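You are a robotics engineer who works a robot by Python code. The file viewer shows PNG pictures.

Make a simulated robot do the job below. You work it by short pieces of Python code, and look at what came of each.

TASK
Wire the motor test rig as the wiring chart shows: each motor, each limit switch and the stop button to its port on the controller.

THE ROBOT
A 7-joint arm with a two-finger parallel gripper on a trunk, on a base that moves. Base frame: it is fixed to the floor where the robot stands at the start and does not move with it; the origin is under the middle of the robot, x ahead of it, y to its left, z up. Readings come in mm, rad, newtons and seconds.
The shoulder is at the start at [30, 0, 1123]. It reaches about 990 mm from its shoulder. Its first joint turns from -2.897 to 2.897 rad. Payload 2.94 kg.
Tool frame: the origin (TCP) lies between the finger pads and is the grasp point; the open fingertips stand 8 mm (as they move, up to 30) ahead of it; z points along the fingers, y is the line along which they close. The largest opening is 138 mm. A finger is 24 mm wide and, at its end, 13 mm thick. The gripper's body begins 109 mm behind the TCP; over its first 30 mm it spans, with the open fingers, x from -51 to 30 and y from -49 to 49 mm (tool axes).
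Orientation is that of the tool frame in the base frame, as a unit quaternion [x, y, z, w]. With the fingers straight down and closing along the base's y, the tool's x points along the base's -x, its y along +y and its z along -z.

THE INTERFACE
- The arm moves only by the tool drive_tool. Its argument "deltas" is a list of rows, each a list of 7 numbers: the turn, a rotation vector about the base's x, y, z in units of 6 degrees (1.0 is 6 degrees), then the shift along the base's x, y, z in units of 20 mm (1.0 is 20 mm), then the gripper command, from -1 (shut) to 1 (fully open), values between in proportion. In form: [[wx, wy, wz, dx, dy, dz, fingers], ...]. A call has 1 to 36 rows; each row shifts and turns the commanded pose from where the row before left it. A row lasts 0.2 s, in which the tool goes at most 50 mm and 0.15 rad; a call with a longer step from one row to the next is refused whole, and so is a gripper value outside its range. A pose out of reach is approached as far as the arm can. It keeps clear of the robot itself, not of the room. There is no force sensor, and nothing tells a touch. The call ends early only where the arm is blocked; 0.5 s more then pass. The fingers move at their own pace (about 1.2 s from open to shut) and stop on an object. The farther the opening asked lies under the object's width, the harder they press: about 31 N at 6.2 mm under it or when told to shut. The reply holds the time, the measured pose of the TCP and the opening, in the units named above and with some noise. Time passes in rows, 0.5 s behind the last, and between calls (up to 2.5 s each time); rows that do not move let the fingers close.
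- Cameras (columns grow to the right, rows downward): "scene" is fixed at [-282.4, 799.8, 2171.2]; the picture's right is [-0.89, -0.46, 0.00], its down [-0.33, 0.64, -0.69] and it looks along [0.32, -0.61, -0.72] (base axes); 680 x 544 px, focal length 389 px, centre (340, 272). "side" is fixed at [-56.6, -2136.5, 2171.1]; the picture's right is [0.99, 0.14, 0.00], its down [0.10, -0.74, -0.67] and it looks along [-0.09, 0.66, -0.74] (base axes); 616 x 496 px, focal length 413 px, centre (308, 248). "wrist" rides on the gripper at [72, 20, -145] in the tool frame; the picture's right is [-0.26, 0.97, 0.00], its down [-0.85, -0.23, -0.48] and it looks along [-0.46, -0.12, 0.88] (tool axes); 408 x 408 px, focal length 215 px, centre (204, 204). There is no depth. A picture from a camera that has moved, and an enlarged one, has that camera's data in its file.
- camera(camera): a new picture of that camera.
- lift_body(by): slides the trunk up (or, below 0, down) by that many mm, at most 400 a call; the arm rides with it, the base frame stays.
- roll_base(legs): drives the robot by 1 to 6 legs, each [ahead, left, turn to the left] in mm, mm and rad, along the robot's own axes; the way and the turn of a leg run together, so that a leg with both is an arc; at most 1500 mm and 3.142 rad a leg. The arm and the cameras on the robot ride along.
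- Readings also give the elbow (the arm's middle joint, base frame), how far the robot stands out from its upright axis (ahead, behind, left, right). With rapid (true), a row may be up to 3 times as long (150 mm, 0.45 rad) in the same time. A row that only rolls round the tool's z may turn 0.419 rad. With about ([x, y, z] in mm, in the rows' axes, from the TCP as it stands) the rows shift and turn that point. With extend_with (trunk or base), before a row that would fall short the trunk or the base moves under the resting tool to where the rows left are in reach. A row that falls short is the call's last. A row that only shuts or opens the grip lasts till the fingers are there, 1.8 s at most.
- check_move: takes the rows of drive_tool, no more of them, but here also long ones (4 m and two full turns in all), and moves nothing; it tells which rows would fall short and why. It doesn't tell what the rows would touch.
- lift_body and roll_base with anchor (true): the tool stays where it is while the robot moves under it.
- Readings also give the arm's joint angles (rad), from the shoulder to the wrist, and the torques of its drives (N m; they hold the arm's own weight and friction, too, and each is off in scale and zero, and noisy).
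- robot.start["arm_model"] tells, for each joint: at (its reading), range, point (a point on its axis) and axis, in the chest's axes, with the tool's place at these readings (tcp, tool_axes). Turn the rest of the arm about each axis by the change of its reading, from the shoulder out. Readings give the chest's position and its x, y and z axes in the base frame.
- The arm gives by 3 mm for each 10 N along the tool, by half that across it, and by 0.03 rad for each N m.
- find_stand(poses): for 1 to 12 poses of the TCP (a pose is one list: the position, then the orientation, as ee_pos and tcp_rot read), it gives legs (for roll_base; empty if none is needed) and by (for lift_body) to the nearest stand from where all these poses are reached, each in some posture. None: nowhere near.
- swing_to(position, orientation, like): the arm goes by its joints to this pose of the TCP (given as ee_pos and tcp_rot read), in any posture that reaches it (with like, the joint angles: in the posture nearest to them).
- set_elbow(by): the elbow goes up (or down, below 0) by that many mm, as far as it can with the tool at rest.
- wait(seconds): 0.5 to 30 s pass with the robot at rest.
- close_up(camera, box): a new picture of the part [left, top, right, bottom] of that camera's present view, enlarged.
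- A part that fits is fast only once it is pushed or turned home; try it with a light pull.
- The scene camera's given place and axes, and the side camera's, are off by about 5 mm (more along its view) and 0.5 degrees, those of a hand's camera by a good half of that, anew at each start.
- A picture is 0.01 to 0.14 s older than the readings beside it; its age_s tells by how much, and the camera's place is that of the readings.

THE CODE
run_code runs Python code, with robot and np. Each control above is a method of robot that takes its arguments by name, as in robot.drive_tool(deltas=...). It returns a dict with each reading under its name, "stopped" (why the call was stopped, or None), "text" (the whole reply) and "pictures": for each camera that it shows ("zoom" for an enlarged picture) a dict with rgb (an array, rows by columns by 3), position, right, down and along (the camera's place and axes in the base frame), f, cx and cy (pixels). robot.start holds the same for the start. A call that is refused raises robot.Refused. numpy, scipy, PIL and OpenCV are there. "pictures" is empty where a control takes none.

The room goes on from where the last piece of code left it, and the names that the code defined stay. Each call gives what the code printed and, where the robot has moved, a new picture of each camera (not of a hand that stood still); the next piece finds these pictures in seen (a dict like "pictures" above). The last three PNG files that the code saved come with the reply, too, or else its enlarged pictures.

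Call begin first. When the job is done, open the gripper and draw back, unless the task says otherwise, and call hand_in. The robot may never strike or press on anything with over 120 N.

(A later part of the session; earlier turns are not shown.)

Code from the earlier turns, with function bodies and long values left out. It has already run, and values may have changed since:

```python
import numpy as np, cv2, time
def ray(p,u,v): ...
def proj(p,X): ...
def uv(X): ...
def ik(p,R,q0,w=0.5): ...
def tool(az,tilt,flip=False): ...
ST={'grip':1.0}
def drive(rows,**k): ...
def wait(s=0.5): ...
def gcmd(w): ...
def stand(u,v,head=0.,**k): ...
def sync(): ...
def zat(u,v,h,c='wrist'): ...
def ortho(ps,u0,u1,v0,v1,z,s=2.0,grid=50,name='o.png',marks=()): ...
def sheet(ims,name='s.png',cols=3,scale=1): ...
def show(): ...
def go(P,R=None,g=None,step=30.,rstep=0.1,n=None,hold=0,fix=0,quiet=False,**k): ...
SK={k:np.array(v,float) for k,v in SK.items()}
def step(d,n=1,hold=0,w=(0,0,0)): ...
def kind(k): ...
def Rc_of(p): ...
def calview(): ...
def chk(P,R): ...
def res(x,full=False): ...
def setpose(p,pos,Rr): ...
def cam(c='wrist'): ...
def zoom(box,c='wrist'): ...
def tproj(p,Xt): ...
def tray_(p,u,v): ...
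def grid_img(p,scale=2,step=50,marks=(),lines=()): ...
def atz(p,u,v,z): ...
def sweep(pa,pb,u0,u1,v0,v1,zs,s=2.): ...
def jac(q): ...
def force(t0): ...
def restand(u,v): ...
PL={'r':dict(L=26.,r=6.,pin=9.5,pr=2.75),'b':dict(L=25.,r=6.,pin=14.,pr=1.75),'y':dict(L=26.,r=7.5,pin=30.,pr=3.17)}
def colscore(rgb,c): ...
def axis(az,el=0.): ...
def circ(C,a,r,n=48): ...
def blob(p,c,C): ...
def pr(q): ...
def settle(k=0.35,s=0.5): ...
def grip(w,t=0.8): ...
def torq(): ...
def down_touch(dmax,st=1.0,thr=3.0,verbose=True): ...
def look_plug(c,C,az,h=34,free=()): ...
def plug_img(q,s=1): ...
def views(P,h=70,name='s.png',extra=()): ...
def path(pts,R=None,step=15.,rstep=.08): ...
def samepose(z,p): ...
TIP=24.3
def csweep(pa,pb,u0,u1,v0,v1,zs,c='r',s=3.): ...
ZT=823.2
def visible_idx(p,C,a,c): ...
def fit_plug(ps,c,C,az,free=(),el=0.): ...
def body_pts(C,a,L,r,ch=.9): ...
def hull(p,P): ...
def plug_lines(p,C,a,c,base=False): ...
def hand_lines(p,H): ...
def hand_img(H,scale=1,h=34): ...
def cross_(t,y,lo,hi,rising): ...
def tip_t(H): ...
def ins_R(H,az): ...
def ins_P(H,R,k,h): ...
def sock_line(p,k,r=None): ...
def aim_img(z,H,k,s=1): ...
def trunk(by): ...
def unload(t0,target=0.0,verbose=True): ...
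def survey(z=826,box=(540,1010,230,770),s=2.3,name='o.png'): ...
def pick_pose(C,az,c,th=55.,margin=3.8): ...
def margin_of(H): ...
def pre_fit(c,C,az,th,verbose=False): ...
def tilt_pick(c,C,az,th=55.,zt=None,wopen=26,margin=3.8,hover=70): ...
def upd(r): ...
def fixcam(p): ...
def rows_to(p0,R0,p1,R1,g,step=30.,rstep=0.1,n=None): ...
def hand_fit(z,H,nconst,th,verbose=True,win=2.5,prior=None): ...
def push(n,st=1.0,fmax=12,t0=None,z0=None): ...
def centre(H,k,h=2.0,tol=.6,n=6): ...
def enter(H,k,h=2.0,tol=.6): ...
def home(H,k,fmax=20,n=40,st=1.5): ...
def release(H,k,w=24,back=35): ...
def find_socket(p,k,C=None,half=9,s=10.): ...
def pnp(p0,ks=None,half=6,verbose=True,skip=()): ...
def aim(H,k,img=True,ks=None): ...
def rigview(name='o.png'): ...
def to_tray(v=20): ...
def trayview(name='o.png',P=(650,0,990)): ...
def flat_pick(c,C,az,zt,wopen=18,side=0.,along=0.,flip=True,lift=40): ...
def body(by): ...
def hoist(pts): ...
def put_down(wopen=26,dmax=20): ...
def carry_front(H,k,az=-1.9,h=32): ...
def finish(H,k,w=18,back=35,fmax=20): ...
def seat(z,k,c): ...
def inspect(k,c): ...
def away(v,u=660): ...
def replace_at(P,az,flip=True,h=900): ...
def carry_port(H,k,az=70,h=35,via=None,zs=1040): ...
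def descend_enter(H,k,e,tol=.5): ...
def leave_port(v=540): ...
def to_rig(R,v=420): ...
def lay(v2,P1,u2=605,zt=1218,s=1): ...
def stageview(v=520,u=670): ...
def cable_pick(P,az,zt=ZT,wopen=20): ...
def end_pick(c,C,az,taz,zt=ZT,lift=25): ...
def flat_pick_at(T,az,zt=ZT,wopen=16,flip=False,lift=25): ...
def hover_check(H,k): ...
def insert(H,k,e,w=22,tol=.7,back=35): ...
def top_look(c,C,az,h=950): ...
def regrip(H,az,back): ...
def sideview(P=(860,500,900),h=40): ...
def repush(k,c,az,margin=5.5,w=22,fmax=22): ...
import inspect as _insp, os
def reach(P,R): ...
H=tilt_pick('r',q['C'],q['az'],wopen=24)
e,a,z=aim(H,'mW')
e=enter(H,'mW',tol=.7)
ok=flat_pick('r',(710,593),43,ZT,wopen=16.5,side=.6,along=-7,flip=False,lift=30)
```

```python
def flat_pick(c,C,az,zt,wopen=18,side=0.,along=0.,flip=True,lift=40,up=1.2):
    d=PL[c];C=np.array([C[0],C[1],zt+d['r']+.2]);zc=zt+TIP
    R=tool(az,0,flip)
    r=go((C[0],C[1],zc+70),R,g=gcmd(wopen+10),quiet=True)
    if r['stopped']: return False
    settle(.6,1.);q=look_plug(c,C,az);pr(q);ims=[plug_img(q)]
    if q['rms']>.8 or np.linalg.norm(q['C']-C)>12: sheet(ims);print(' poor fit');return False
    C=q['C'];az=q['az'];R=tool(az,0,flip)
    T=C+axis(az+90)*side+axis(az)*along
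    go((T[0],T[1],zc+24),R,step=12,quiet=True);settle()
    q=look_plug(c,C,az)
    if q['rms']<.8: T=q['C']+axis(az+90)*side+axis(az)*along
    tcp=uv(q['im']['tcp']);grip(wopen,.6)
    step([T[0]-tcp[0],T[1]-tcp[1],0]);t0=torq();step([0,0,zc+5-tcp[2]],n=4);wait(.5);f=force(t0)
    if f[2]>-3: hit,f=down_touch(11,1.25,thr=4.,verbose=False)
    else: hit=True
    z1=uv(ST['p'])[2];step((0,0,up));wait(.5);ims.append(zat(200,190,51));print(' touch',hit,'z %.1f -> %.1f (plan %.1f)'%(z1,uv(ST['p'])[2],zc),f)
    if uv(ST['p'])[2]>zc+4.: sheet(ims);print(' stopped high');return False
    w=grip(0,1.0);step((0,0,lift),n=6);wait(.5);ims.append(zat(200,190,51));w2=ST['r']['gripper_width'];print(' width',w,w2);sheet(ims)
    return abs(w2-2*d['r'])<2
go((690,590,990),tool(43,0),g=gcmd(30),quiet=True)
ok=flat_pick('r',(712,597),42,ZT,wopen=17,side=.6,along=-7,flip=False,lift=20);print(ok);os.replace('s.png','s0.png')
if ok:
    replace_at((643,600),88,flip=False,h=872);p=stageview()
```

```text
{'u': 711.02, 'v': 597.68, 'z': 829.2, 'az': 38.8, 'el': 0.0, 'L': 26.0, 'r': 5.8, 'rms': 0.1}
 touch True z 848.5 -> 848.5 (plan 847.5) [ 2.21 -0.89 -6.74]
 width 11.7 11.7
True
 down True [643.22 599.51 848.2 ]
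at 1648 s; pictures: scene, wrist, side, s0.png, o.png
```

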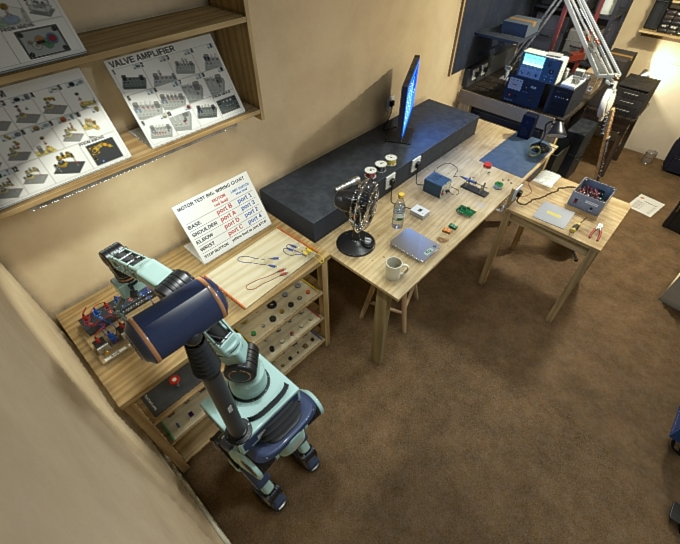

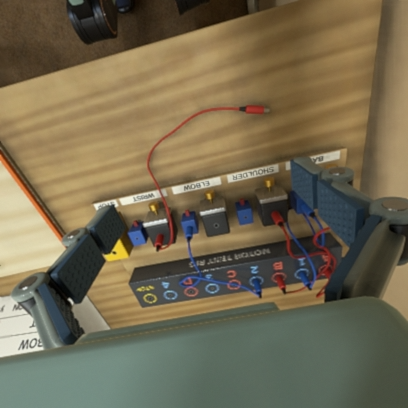

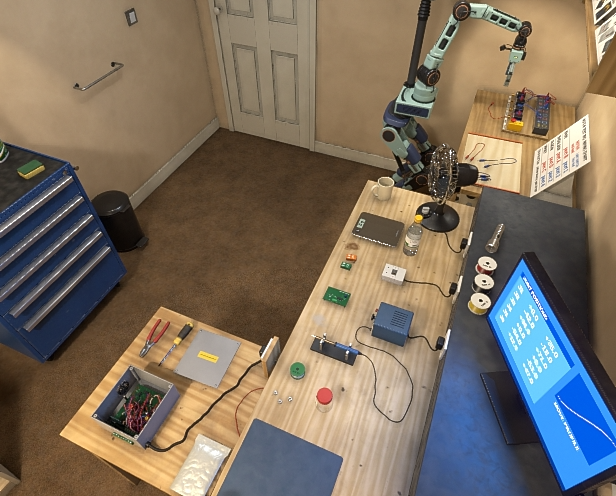

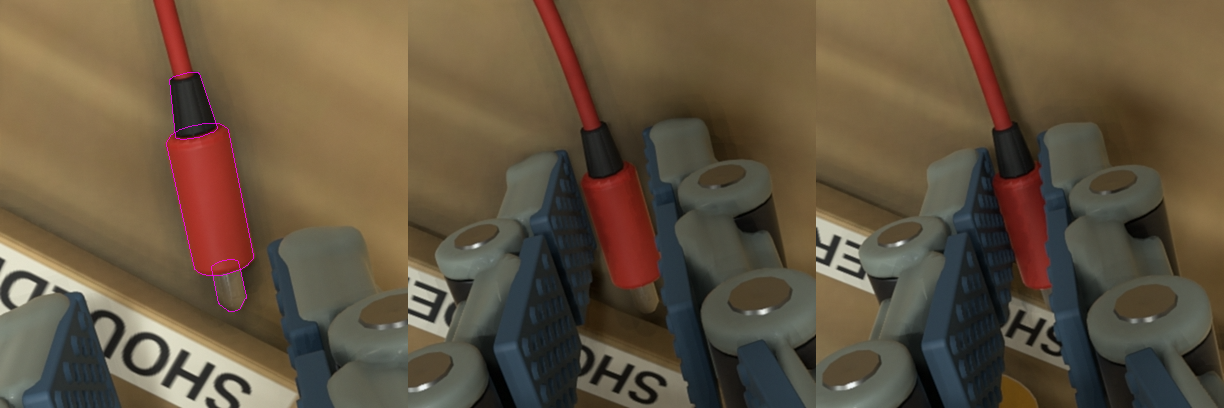

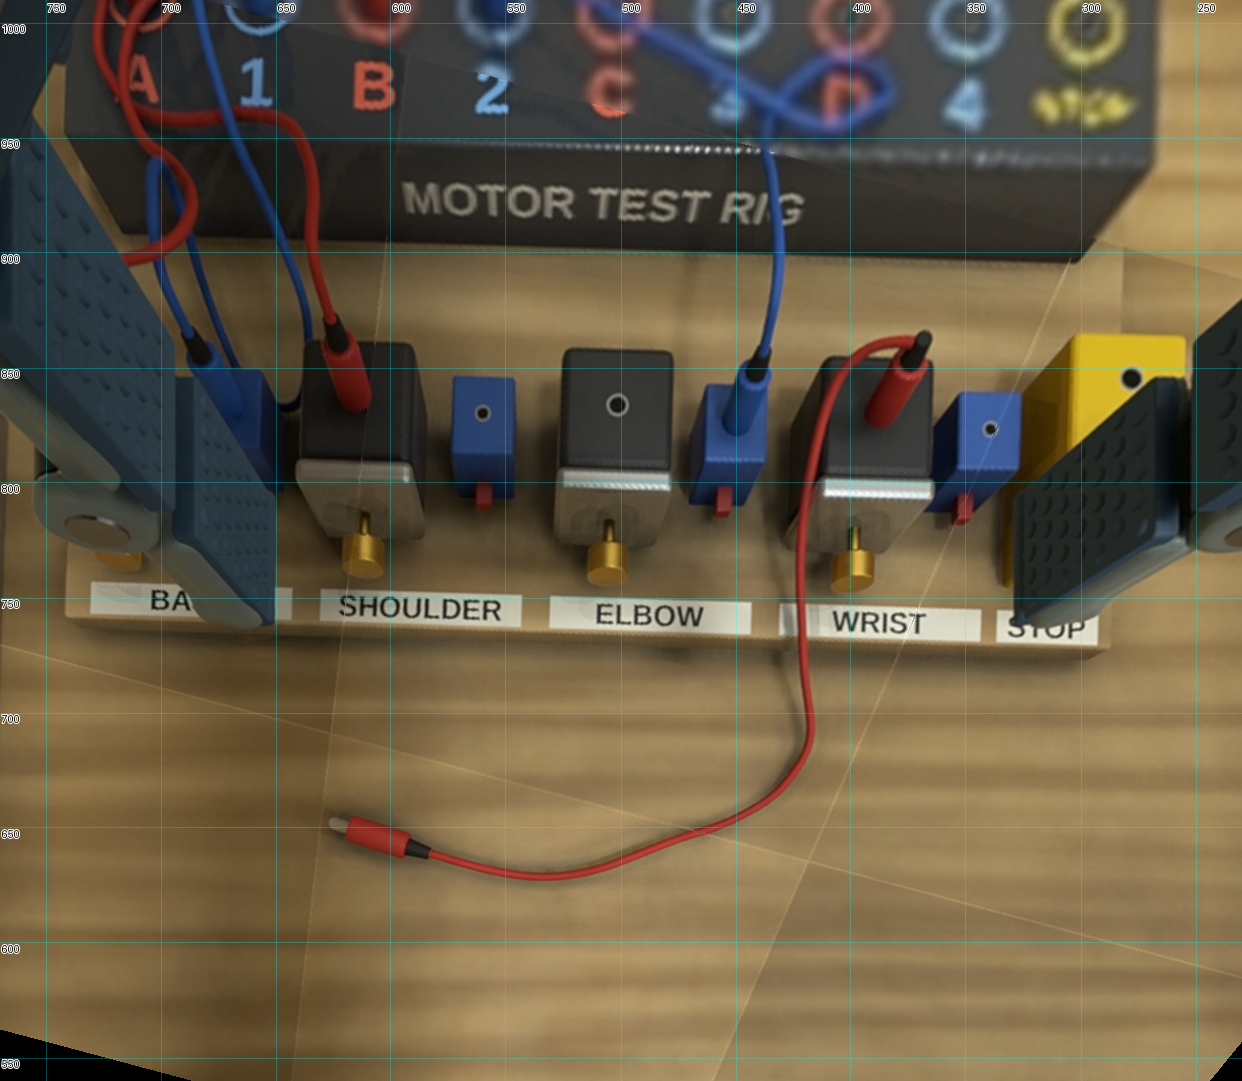

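```python
go((650,580,1010),tool(-60,0),g=gcmd(60),quiet=True)
q=top_look('r',(645,606),73);show()
P,R=pick_pose(q['C'],q['az'],'r');print(chk(P+[0,0,70],R)['text'][:300])
H=tilt_pick('r',q['C'],q['az'],wopen=24);show()
```

```text
{'u': 644.82, 'v': 605.9, 'z': 829.2, 'az': 71.82, 'el': 0.0, 'L': 26.0, 'r': 5.8, 'rms': 0.13}
t 1654.7 uv [645.97 606.87 952.  ] tilt 0.4 az 151.7 w 59.6 q [-1.15  0.4  -0.92  1.8   0.35  1.13  1.98] elb [ 319.32  555.6  1346.1 ] chest [ 199.69  422.49 1023.4 ]
every row is in reach
 hover: daz 0.4 shift [-0.23 -1.38  0.  ] rms 0.26
 down: hit True z 849.0 (plan 847.2) along 0.6 side 0.8 pitch 0.3
 width 12.1 n by touch -17.7 by pose -20.2
 hand C [-6.31  0.   25.99] pitch 0.3 res [-0.    0.01 -0.02] edge [8.6 6.9 2. ] wt [1.   1.   0.51]
 margin 3.8
t 1669.2 uv [639.36 587.52 878.94] tilt 54.9 az 71.8 w 12.1 q [-0.48  0.5  -0.69  2.33  1.58  1.24  0.48] elb [ 414.25  492.62 1322.9 ] chest [ 199.69  422.49 1023.8 ]
at 1669 s; pictures: scene, wrist, side, s.png
```

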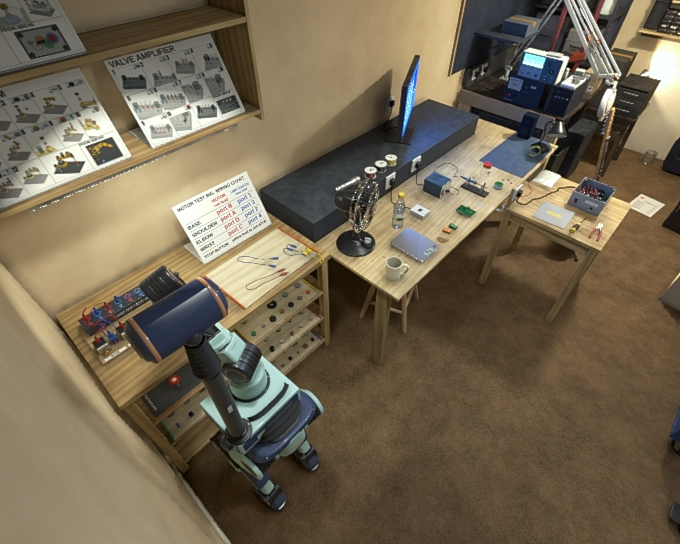

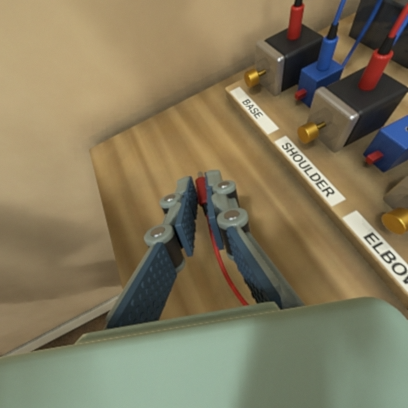

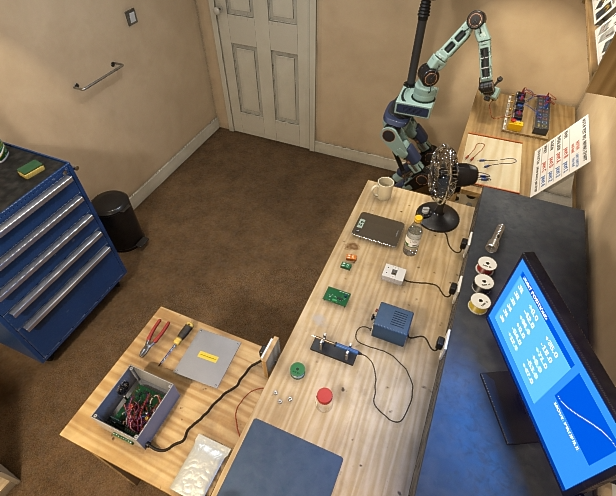

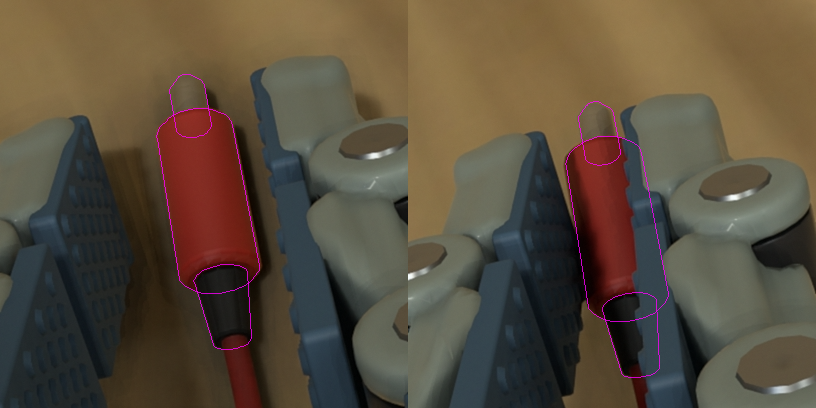

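```python
R=ins_R(H,0);T=ins_P(H,R,'C',50)
go((655,570,1010),step=15,quiet=True)
print(chk((750,530,1110),R)['text'][:200])
go((750,530,1110),R,step=15,rstep=.08,quiet=True)
path([(860,520,1110),(T[0],T[1]+5,1040),T],step=12)
e=hover_check(H,'C')
```

```text
every row is in reach
t 1684.1 uv [917.1  509.27 972.11] tilt 35.5 az 0.1 w 12.1 q [-0.53  0.56 -0.52  1.52  0.36  0.52 -0.09] elb [ 427.26  515.07 1311.8 ] chest [ 199.72  423.22 1022.5 ]
 tip-socket [-1.66  0.99 48.62] lean [0.1 0.3] n 7 rms 0.03
 hand C [-6.26  0.   26.07] pitch 1.3 res [-0.01  0.07 -0.07] edge [4.2 9.5 3.4] wt [1.   1.   0.84]
at 1684 s; pictures: scene, wrist, side, s.png
```

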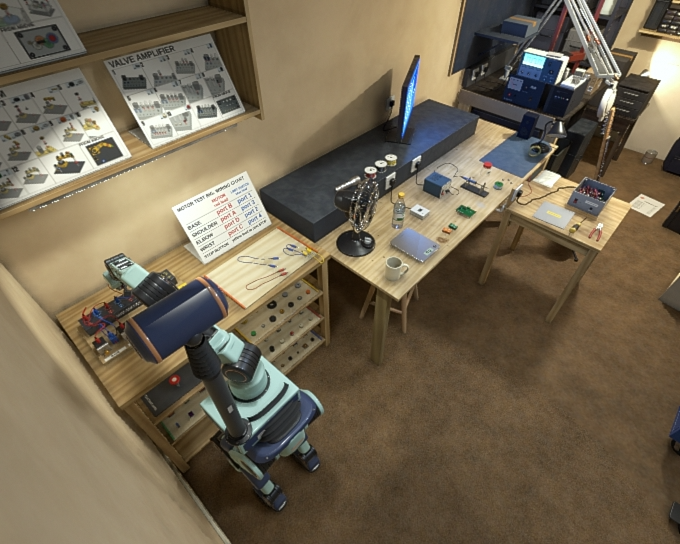

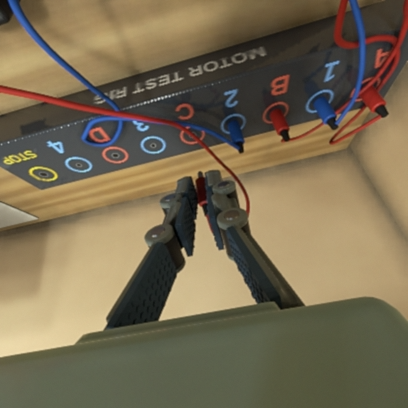

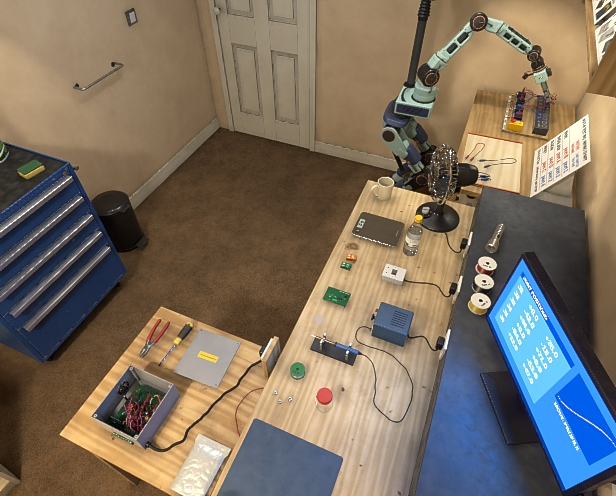

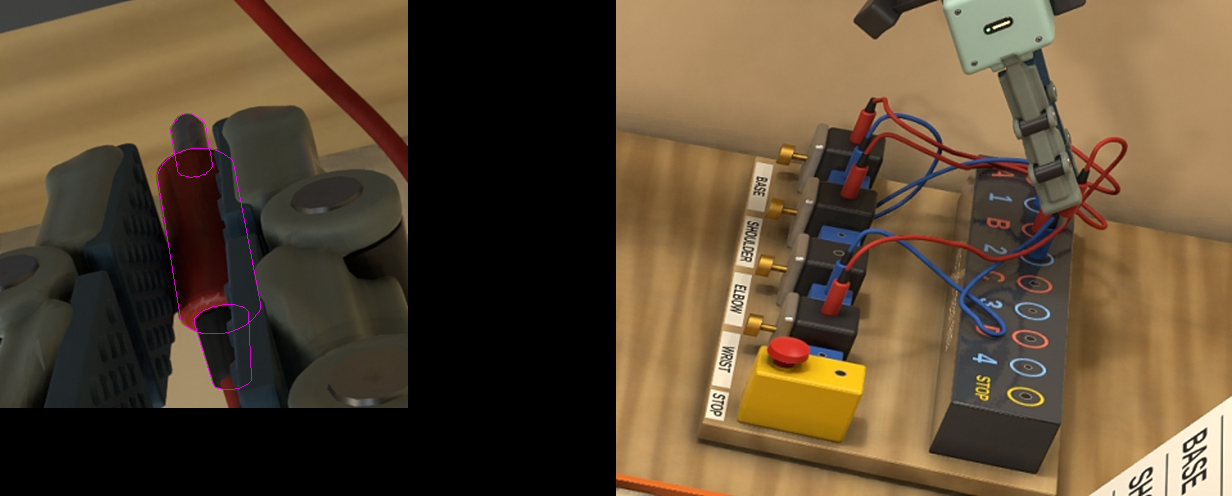

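```python
def trace(p,c,seed,box=None):
    from skimage.morphology import skeletonize
    m=colscore(p['rgb'],c)>.5
    return np.argwhere(skeletonize(m))[:,::-1]+.5
def tri_curve(pa,ptsa,pb,ptsb):
    """for each point of picture a, the crossing of its ray with the polyline in picture b"""
    out=[]
    ptsb=np.array(ptsb,float);t=np.linspace(0,len(ptsb)-1,400);B=np.stack([np.interp(t,np.arange(len(ptsb)),ptsb[:,i]) for i in (0,1)],1)
    for a in ptsa:
        o,d=ray(pa,*a);s=np.linspace(40,330,600);X=o+np.outer(s,d);px=proj(pb,X)
        D=np.linalg.norm(px[:,None]-B[None],axis=2);i,j=np.unravel_index(np.argmin(D),D.shape);out.append(np.r_[uv(X[i]),D[i,j]])
    return np.array(out).round(1)
pw=pnp(cam());ps=sideview((860,508.8,900),40)
B=np.array([(848,262),(865,246),(890,239),(930,240),(960,250),(990,257),(1025,250),(1055,232),(1075,212),(1085,195)])-[616,0]
print(tri_curve(pw,[(0,88),(50,100),(100,111),(150,120),(185,129),(210,152),(232,174),(247,200)],ps,B))
```

```text
pnp [('1', 0.77), ('B', 0.81), ('2', 0.74), ('3', 0.93), ('D', 0.94), ('4', 0.93), ('STOP', 0.95)] dtcp [-0.72  0.83 -0.13] rms 0.028
[[820.7 435.4 937.7   0.1]
 [835.  448.7 934.2   0.4]
 [853.3 465.6 928.9   0.4]
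 [881.  486.7 915.3   0.3]
 [908.7 507.1 904.8   0.3]
 [936.3 522.7 913.7   0.2]
 [954.1 538.2 932.8   0.2]
 [960.3 545.8 961.3  23. ]]
at 1684 s; pictures: 3938_zoom.png, 3939_zoom.png, 3940_zoom.png
```

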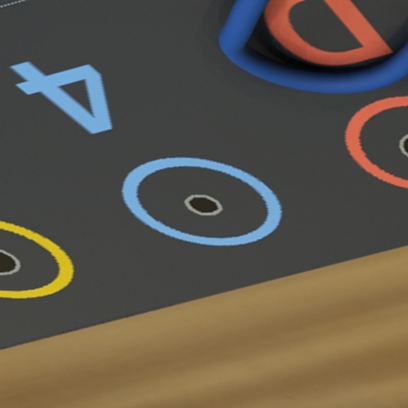

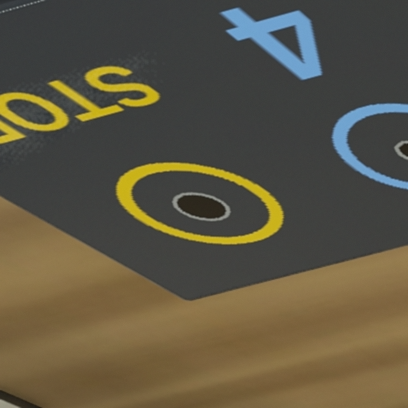

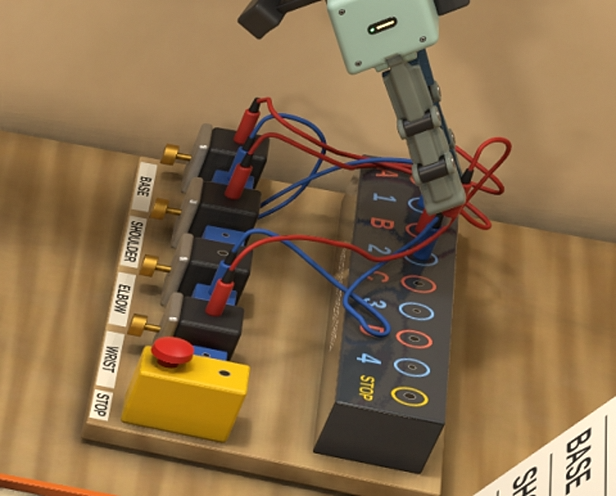

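```python
step(-e+[8,-12,14],n=6);wait(1.);e,a,z=aim(H,'C');p=cam();sheet([zat(200,170,60),sideview((900,508.8,900),25)])
```

```text
tip-socket [  9.31 -12.74  16.29] lean [-0.   0.3] n 6 rms 0.03
at 1687 s; pictures: scene, wrist, side, s.png
```

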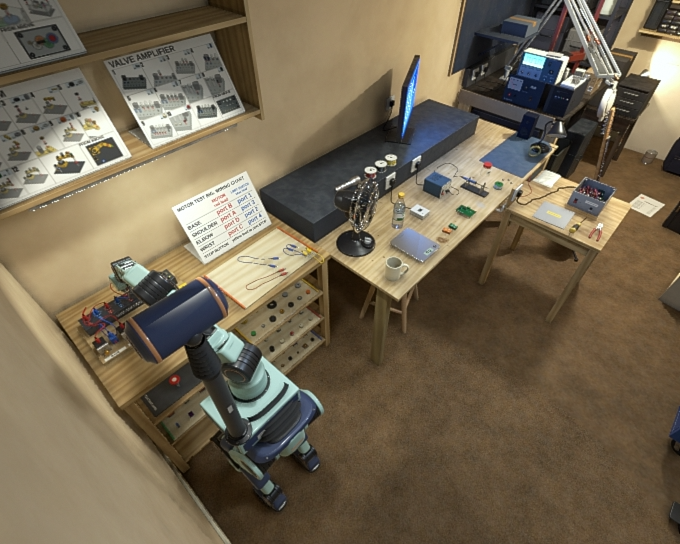

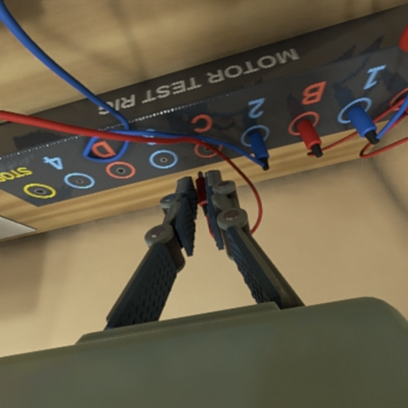

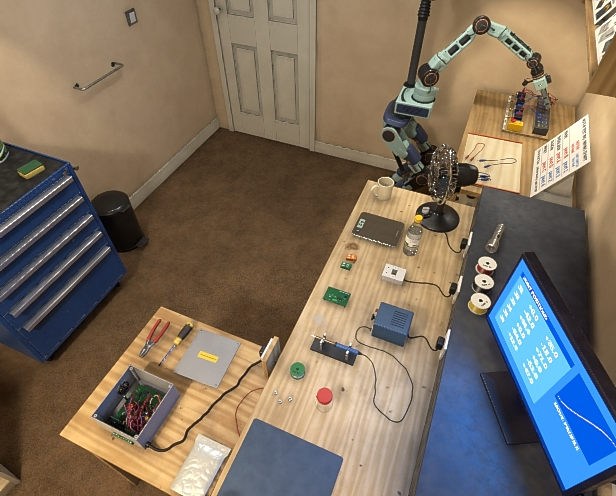

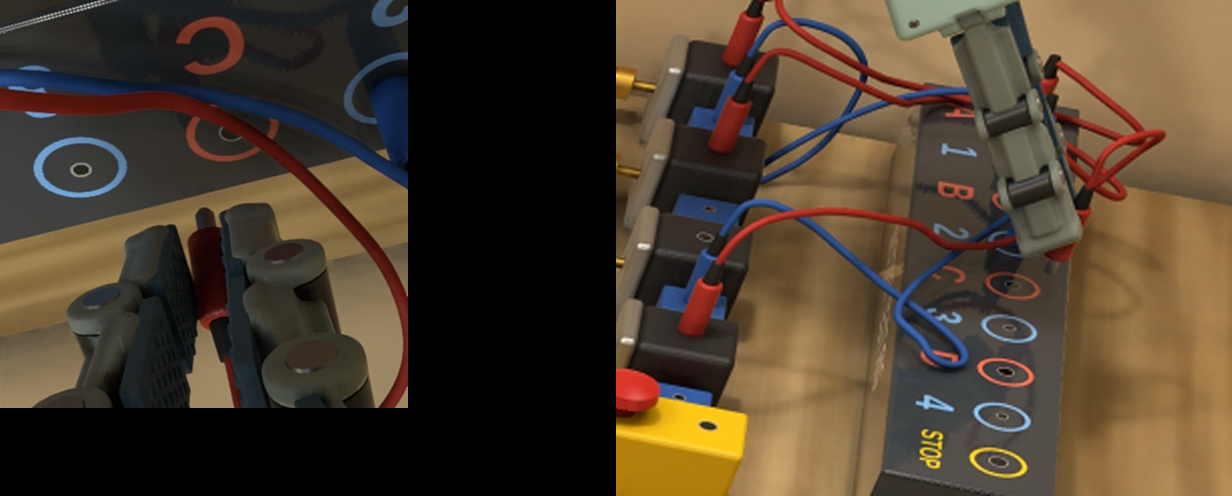

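```python
step([0,0,3.5-e[2]],n=3);wait(.6);t0=torq();step([-e[0],-e[1],0],n=4);wait(.8);print(force(t0))
e,a,z=aim(H,'C');sheet([aim_img(z,H,'C'),zat(200,170,60),sideview((920,508.8,900),20)],cols=2)
```

```text
[ 0.47 -0.13 -0.58]
 tip-socket [-0.22 -0.67  3.69] lean [0.  0.3] n 6 rms 0.03
at 1690 s; pictures: scene, wrist, side, s.png
```

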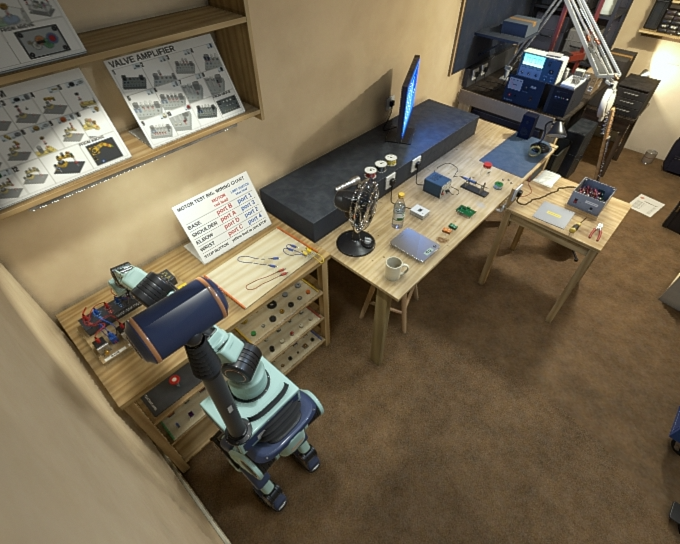

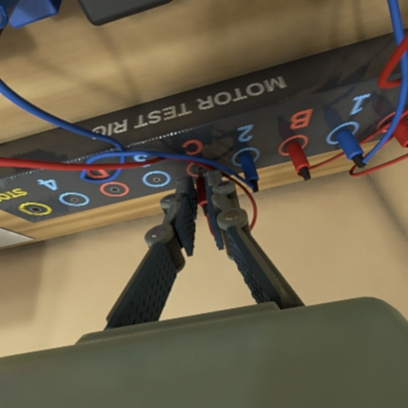

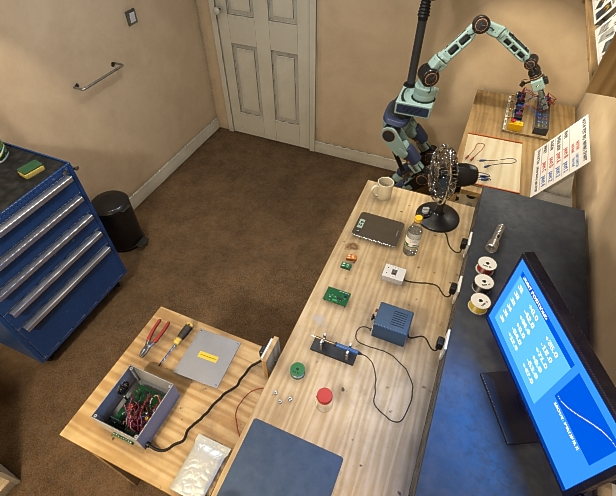

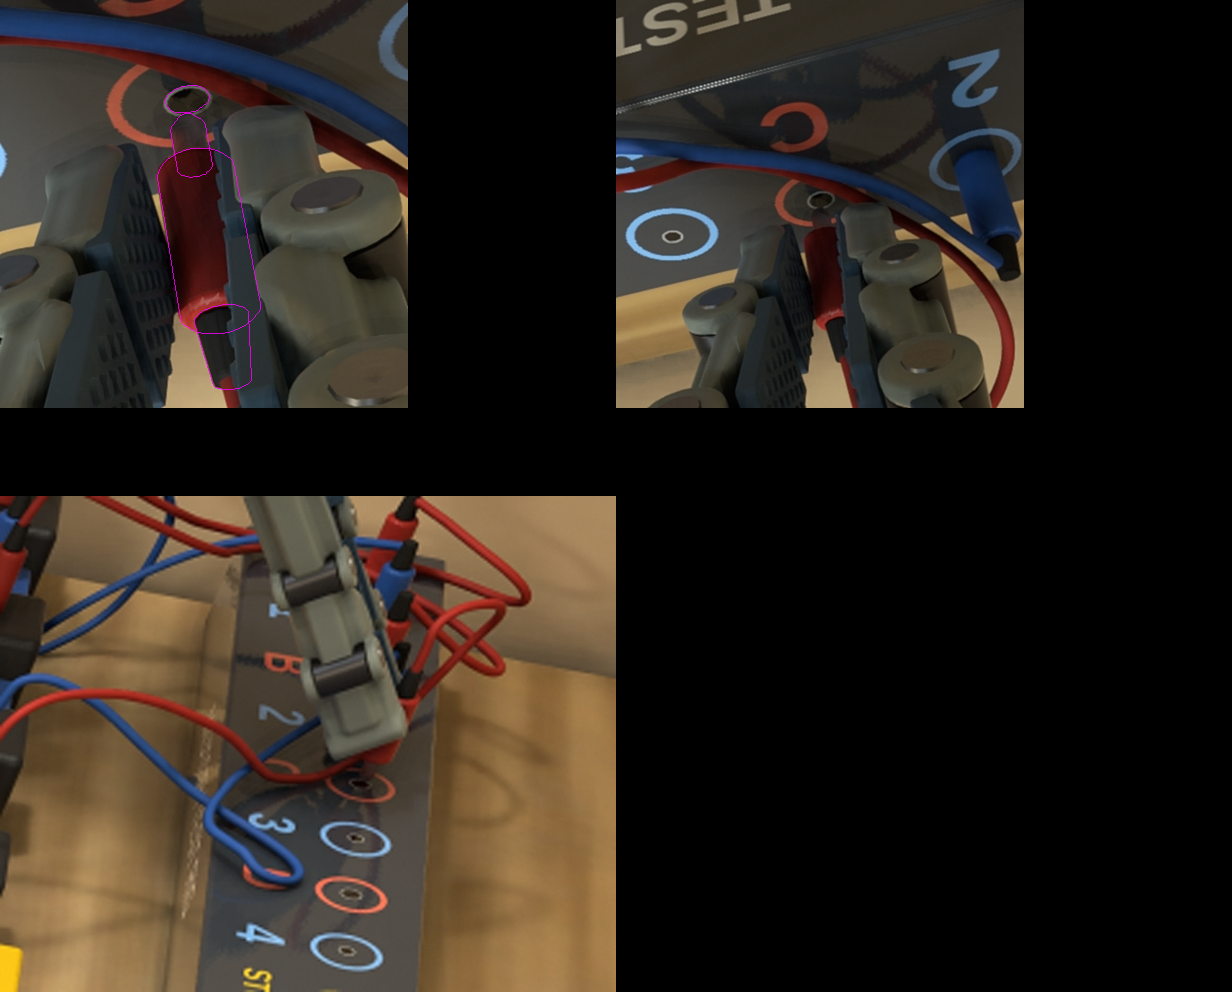

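```python
e=enter(H,'C',tol=.7);os.replace('s.png','s0.png')
if e[2]<-1.8:
    ok=finish(H,'C',w=20);print(ok)
```

```text
tip-socket [-0.22 -0.67  3.69] lean [0.  0.3] n 6 rms 0.03
 tip-socket [ 0.53 -0.03  2.64] lean [-0.   0.3] n 6 rms 0.03
  down/force 1.0/0.6 2.9/1.6 3.7/2.5 3.7/2.5 4.1/2.9 4.5/4.0 4.5/4.8 4.7/5.1 5.3/6.9 F [ 1.74  2.15 -6.93]
 tip-socket [ 0.3   0.31 -3.03] lean [0.4 0.2] n 7 rms 0.03
  down/force 6.7/9.0 6.7/9.1 7.1/10.3 8.4/11.5 12.4/9.3 12.4/11.9 12.5/13.3 12.6/14.5 12.7/16.9 12.7/18.4 12.9/21.1 F [  3.61   1.74 -21.14]
 tip-socket [ 0.93  0.44 -8.6 ] lean [1.7 0.3] n 7 rms 0.03
  F [2.51 1.63 3.66] meas [919.33 509.29 915.  ]
 tip-socket [ 0.57  0.44 -8.38] lean [-0.3  0.2] n 7 rms 0.03
 seat gap (edge strength) C [(-2.13, 10.2), (1.83, 10.9)] n 7 rms 0.03
True
at 1721 s; pictures: scene, wrist, side, s0.png, s.png
```

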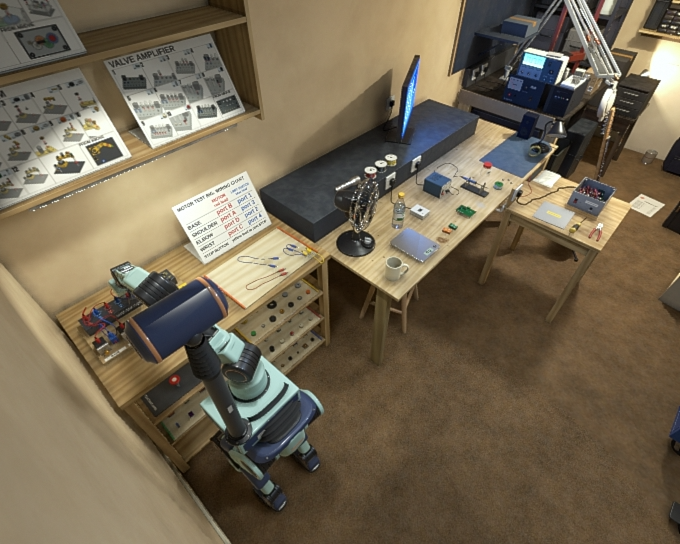

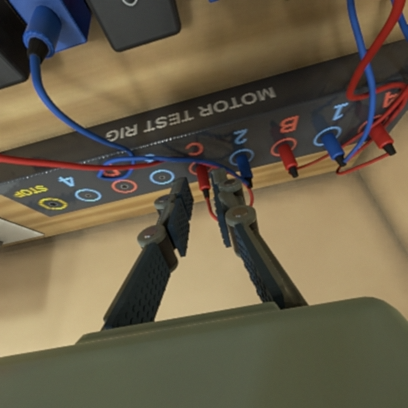

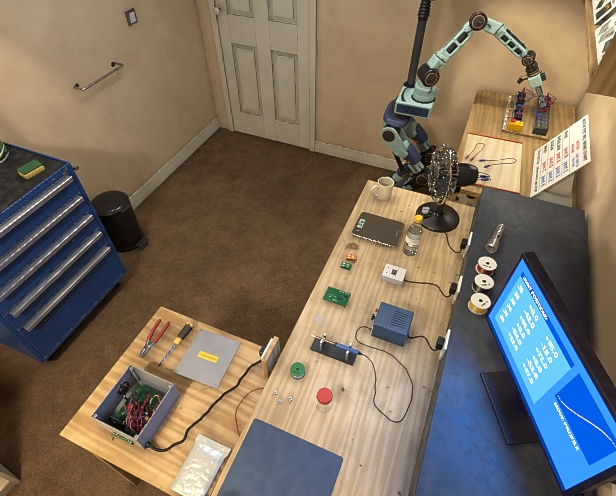

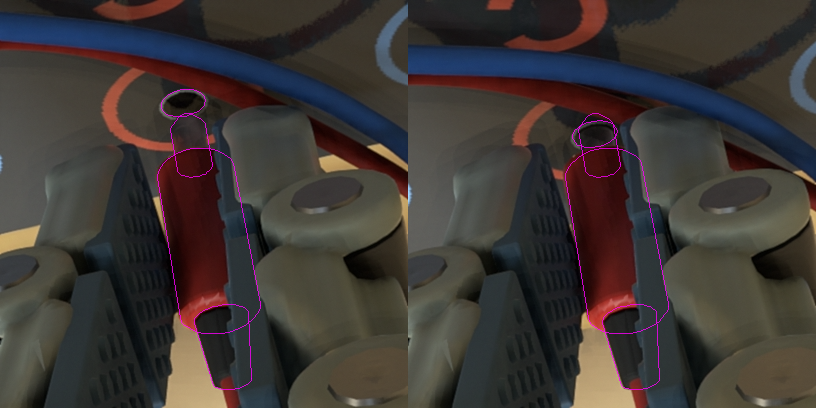

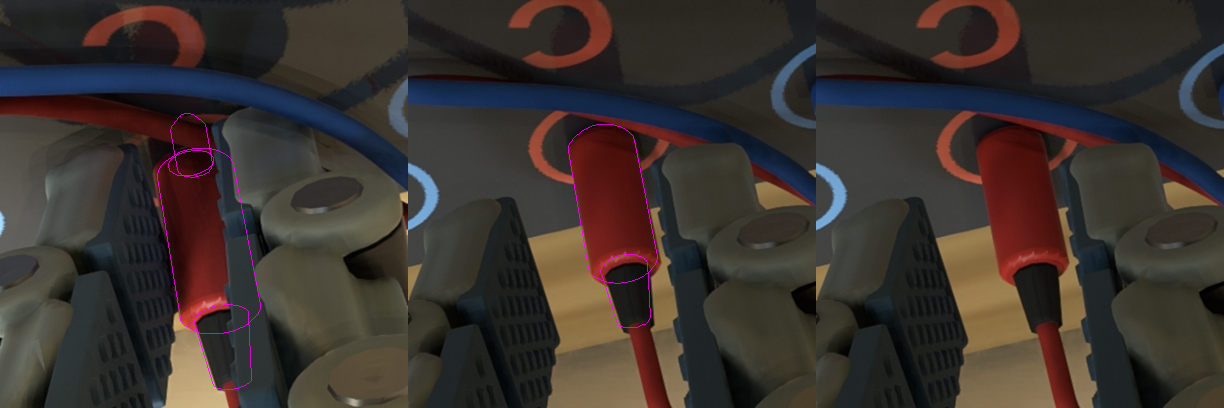

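```python
repush('C','r',0,margin=8,w=20)
```

```text
tip-socket [-0.14  1.44 -7.62] lean [ 0. -0.] n 7 rms 0.03
 tip-socket [-0.17  0.72 -8.53] lean [-0.  0.] n 7 rms 0.03
12.2
 tip-socket [-0.62  1.1  -9.36] lean [-0.   0.1] n 7 rms 0.03
  down/force 0.0/0.9 0.1/3.8 0.2/6.3 0.3/7.7 0.3/9.1 0.4/10.2 0.5/13.1 1.3/15.0 1.4/16.7 1.5/19.7 1.6/21.1 1.8/23.5 F [  4.61  -0.27 -23.49]
 tip-socket [-0.05  0.25 -9.66] lean [0.3 0.2] n 7 rms 0.04
 further travel 0.30
 seat gap (edge strength) C [(0.61, 4.2), (1.93, 11.6)] n 7 rms 0.04
at 1745 s; pictures: scene, wrist, side, s.png
```

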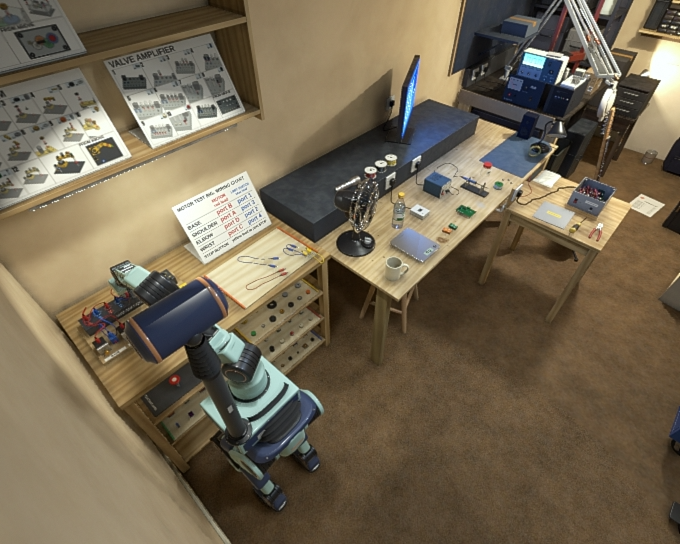

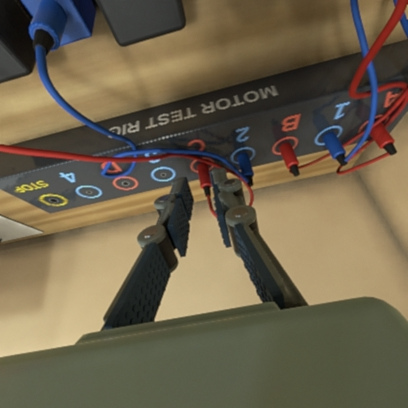

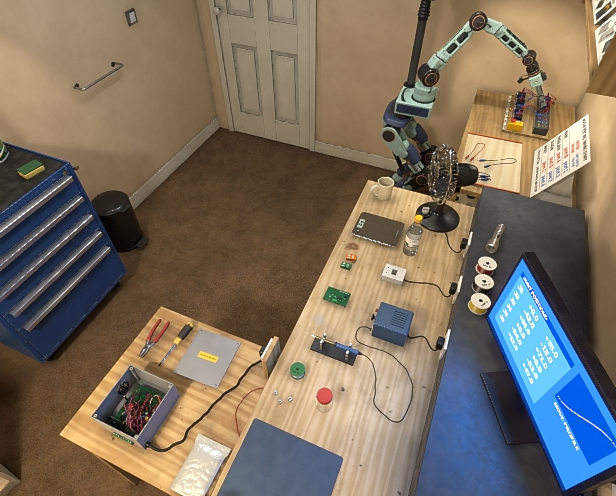

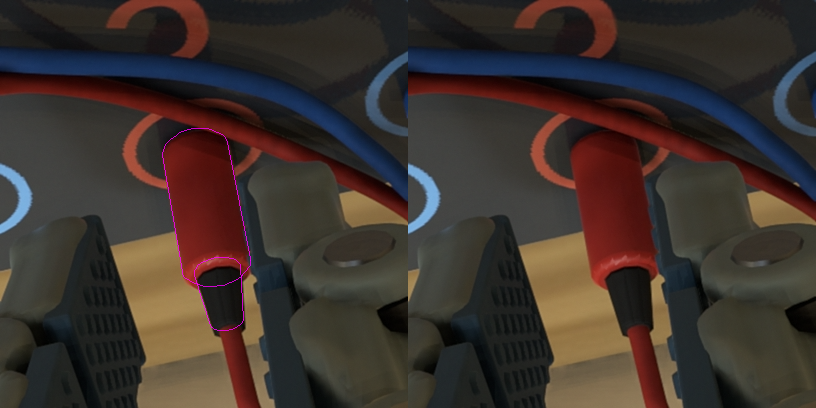

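```python
zt=uv(ST['R'][:,2]);step(-zt*30+[0,0,30],n=4)
Hh=dict(C=np.array([-6,0,26.]),a=np.array([np.cos(np.radians(55)),0,np.sin(np.radians(55))]),c='r')
def peek(k,c,az,tilt=35,back=55,up=10):
    R=tool(az,tilt);zt=uv(R[:,2]);T=SK[k]+[0,0,13+up]-zt*(26+back)
    go(T,R,g=gcmd(60),step=15,rstep=.08,quiet=True);settle(s=.8);return inspect(k,c)
i1,z1=peek('C','r',40);i2,z2=peek('C','r',80);i3,z3=peek('C','r',80,50,up=15);sheet([i1,i2,i3,z1,z2,z3]);show()
```

```text
seat gap (edge strength) C [(0.33, 5.3), (1.9, 8.2)] n 4 rms 0.03
 seat gap (edge strength) C [(0.11, 6.3), (1.32, 10.7)] n 4 rms 0.02
 seat gap (edge strength) C [(0.32, 5.3), (0.88, 10.2)] n 4 rms 0.03
t 1753.9 uv [926.4  448.81 965.19] tilt 50.1 az 79.8 w 59.7 q [ 0.34  1.08  0.21  0.67  0.69  1.49 -1.72] elb [ 547.57  320.69 1159.5 ] chest [ 200.72  424.18 1024.1 ]
at 1754 s; pictures: scene, wrist, side, s.png
```

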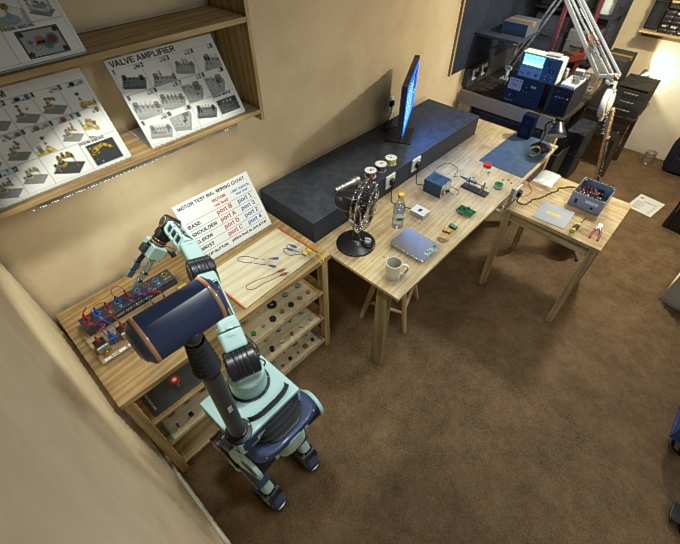

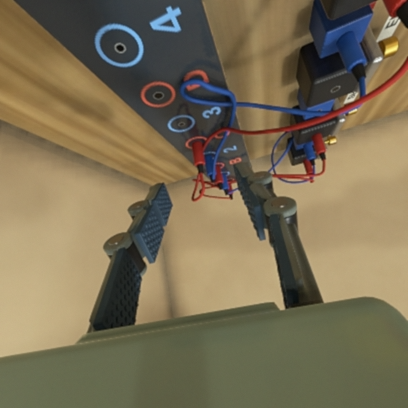

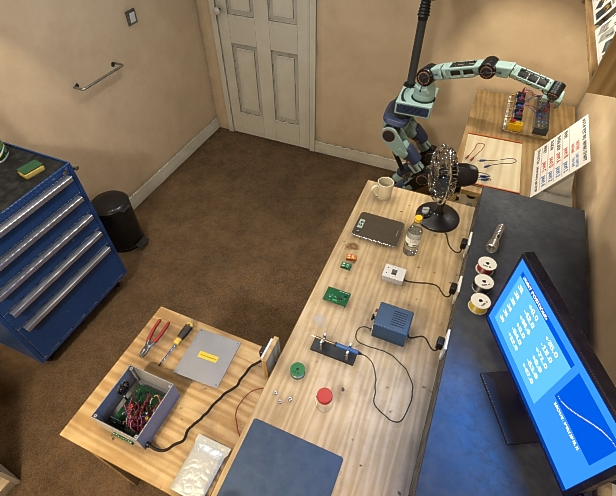

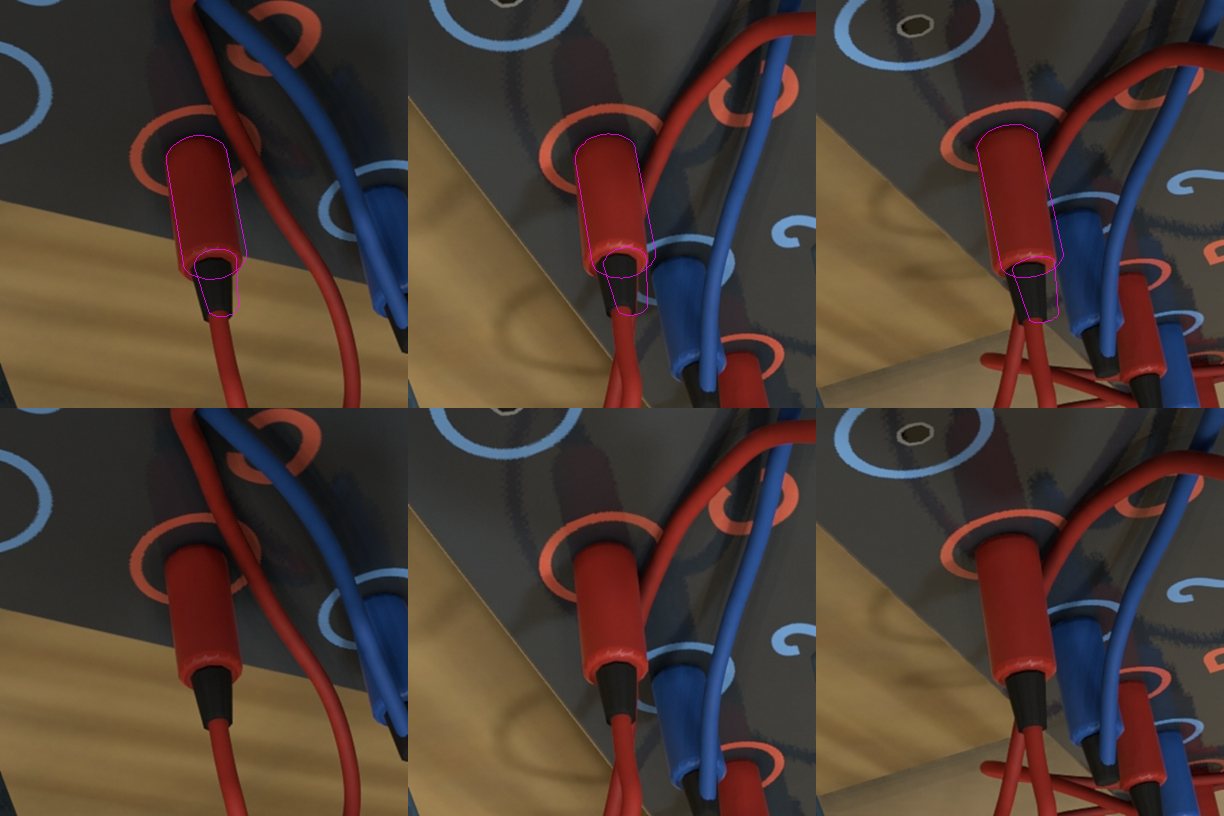

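```python
def reseat(k,c,az,margin=8,w=18,fmax=20,pull=4.5):
    d=PL[c];t_=np.radians(55);a0=np.array([np.cos(t_),0,np.sin(t_)]);n=np.array([np.sin(t_),0,-np.cos(t_)])
    Hh=dict(C=a0*(np.array([12,0,TIP])@a0+margin-d['L']/2)+n*-18.5,a=a0,c=c,n=-18.5,th=55.)
    R=ins_R(Hh,az);T=ins_P(Hh,R,k,-d['pin']);zt=uv(R[:,2])
    go(T-zt*45,R,g=gcmd(w),step=10,quiet=True);settle(s=.8);go(T-zt*12,step=6,quiet=True);wait(.6)
    e,a,z=aim(Hh,k);e[2]+=d['pin'];step(-e,n=3);wait(.6)
    for i in range(3):
        e,a,z=aim(Hh,k);e[2]+=d['pin']
        if np.hypot(*e[:2])<.7 and abs(e[2])<1.5: break
        step(-e*.7);wait(.6)
    t0=torq();print(grip(0,1.));e0,a,z=aim(Hh,k);ST['t0']=t0;ST['z0']=uv(ST['p'])
    push(30,1.5,fmax,t0,ST['z0']);e1,a,z=aim(Hh,k);unload(t0,0,False);unload(t0,pull);e2,a,z=aim(Hh,k);unload(t0,-3,False);e3,a,z=aim(Hh,k)
    grip(w);step(-zt*45,n=5);wait(.5);i1,z1=inspect(k,c);sheet([i1,z1])
reseat('C','r',80)
```

```text
tip-socket [-2.32 -9.03 -0.08] lean [0.3 0.1] n 5 rms 0.03
 tip-socket [ 1.69  1.44 -8.2 ] lean [0.2 0.1] n 4 rms 0.02
 tip-socket [ 0.16  0.11 -8.19] lean [0.2 0.1] n 4 rms 0.02
11.9
 tip-socket [ 0.17  0.17 -8.27] lean [0.2 0.1] n 4 rms 0.02
  down/force 0.1/3.0 0.1/4.7 0.2/7.2 0.5/9.7 0.5/11.6 0.6/14.4 0.6/15.0 0.6/17.7 -0.9/19.5 -0.8/20.6 F [  2.7    0.16 -20.55]
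 tip-socket [ 0.3   0.51 -8.61] lean [0.8 1. ] n 4 rms 0.02
  F [-0.77 -0.69  5.06] meas [934.97 492.43 919.79]
 tip-socket [ 0.12  0.22 -8.33] lean [ 0.  -0.1] n 4 rms 0.03
 tip-socket [ 0.11  0.22 -8.32] lean [0.3 0.3] n 4 rms 0.02
 seat gap (edge strength) C [(-0.07, 6.8), (0.34, 10.0)] n 4 rms 0.03
at 1789 s; pictures: scene, wrist, side, s.png
```

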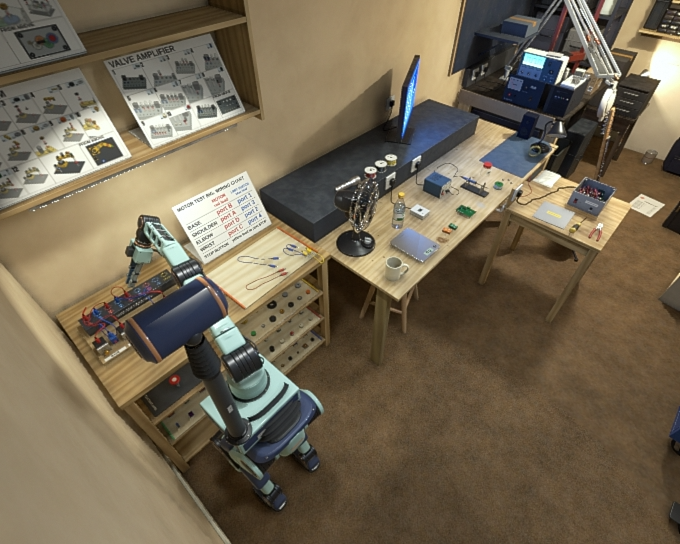

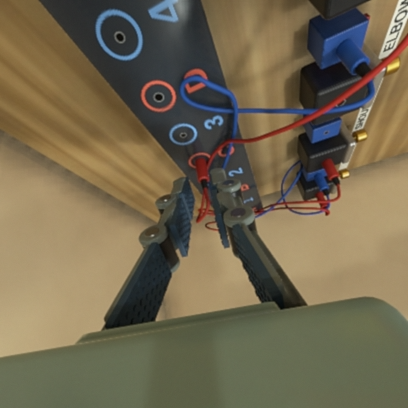

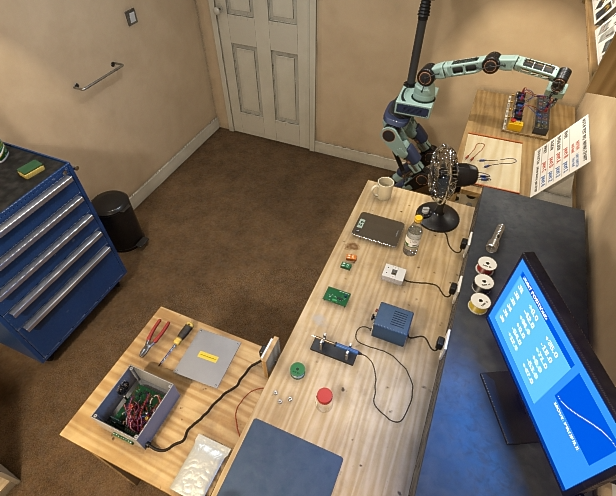

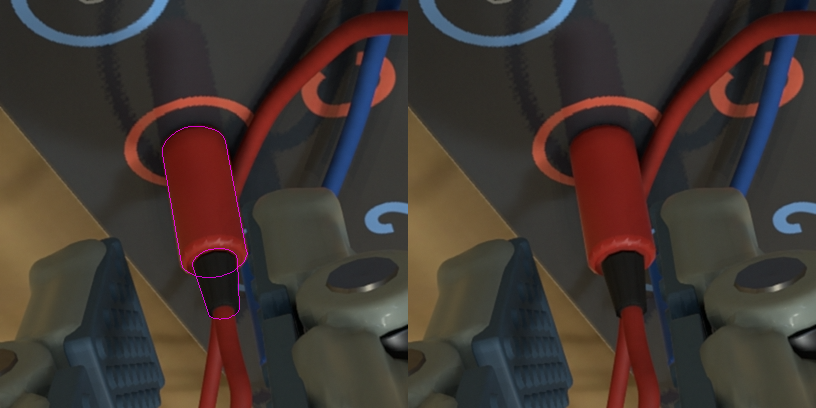

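```python
p=leave_port(480);show();sheet([sideview((860,480,900),35)])
```

```text
t 1796.6 uv [ 789.61  485.34 1092.1 ] tilt 0.2 az -128.3 w 137.6 q [-0.3   0.56 -0.34  0.98  0.18  1.63  0.01] elb [ 441.86  475.69 1307.5 ] chest [ 200.79  423.47 1021.6 ]
at 1797 s; pictures: scene, wrist, side, o.png, s.png
```

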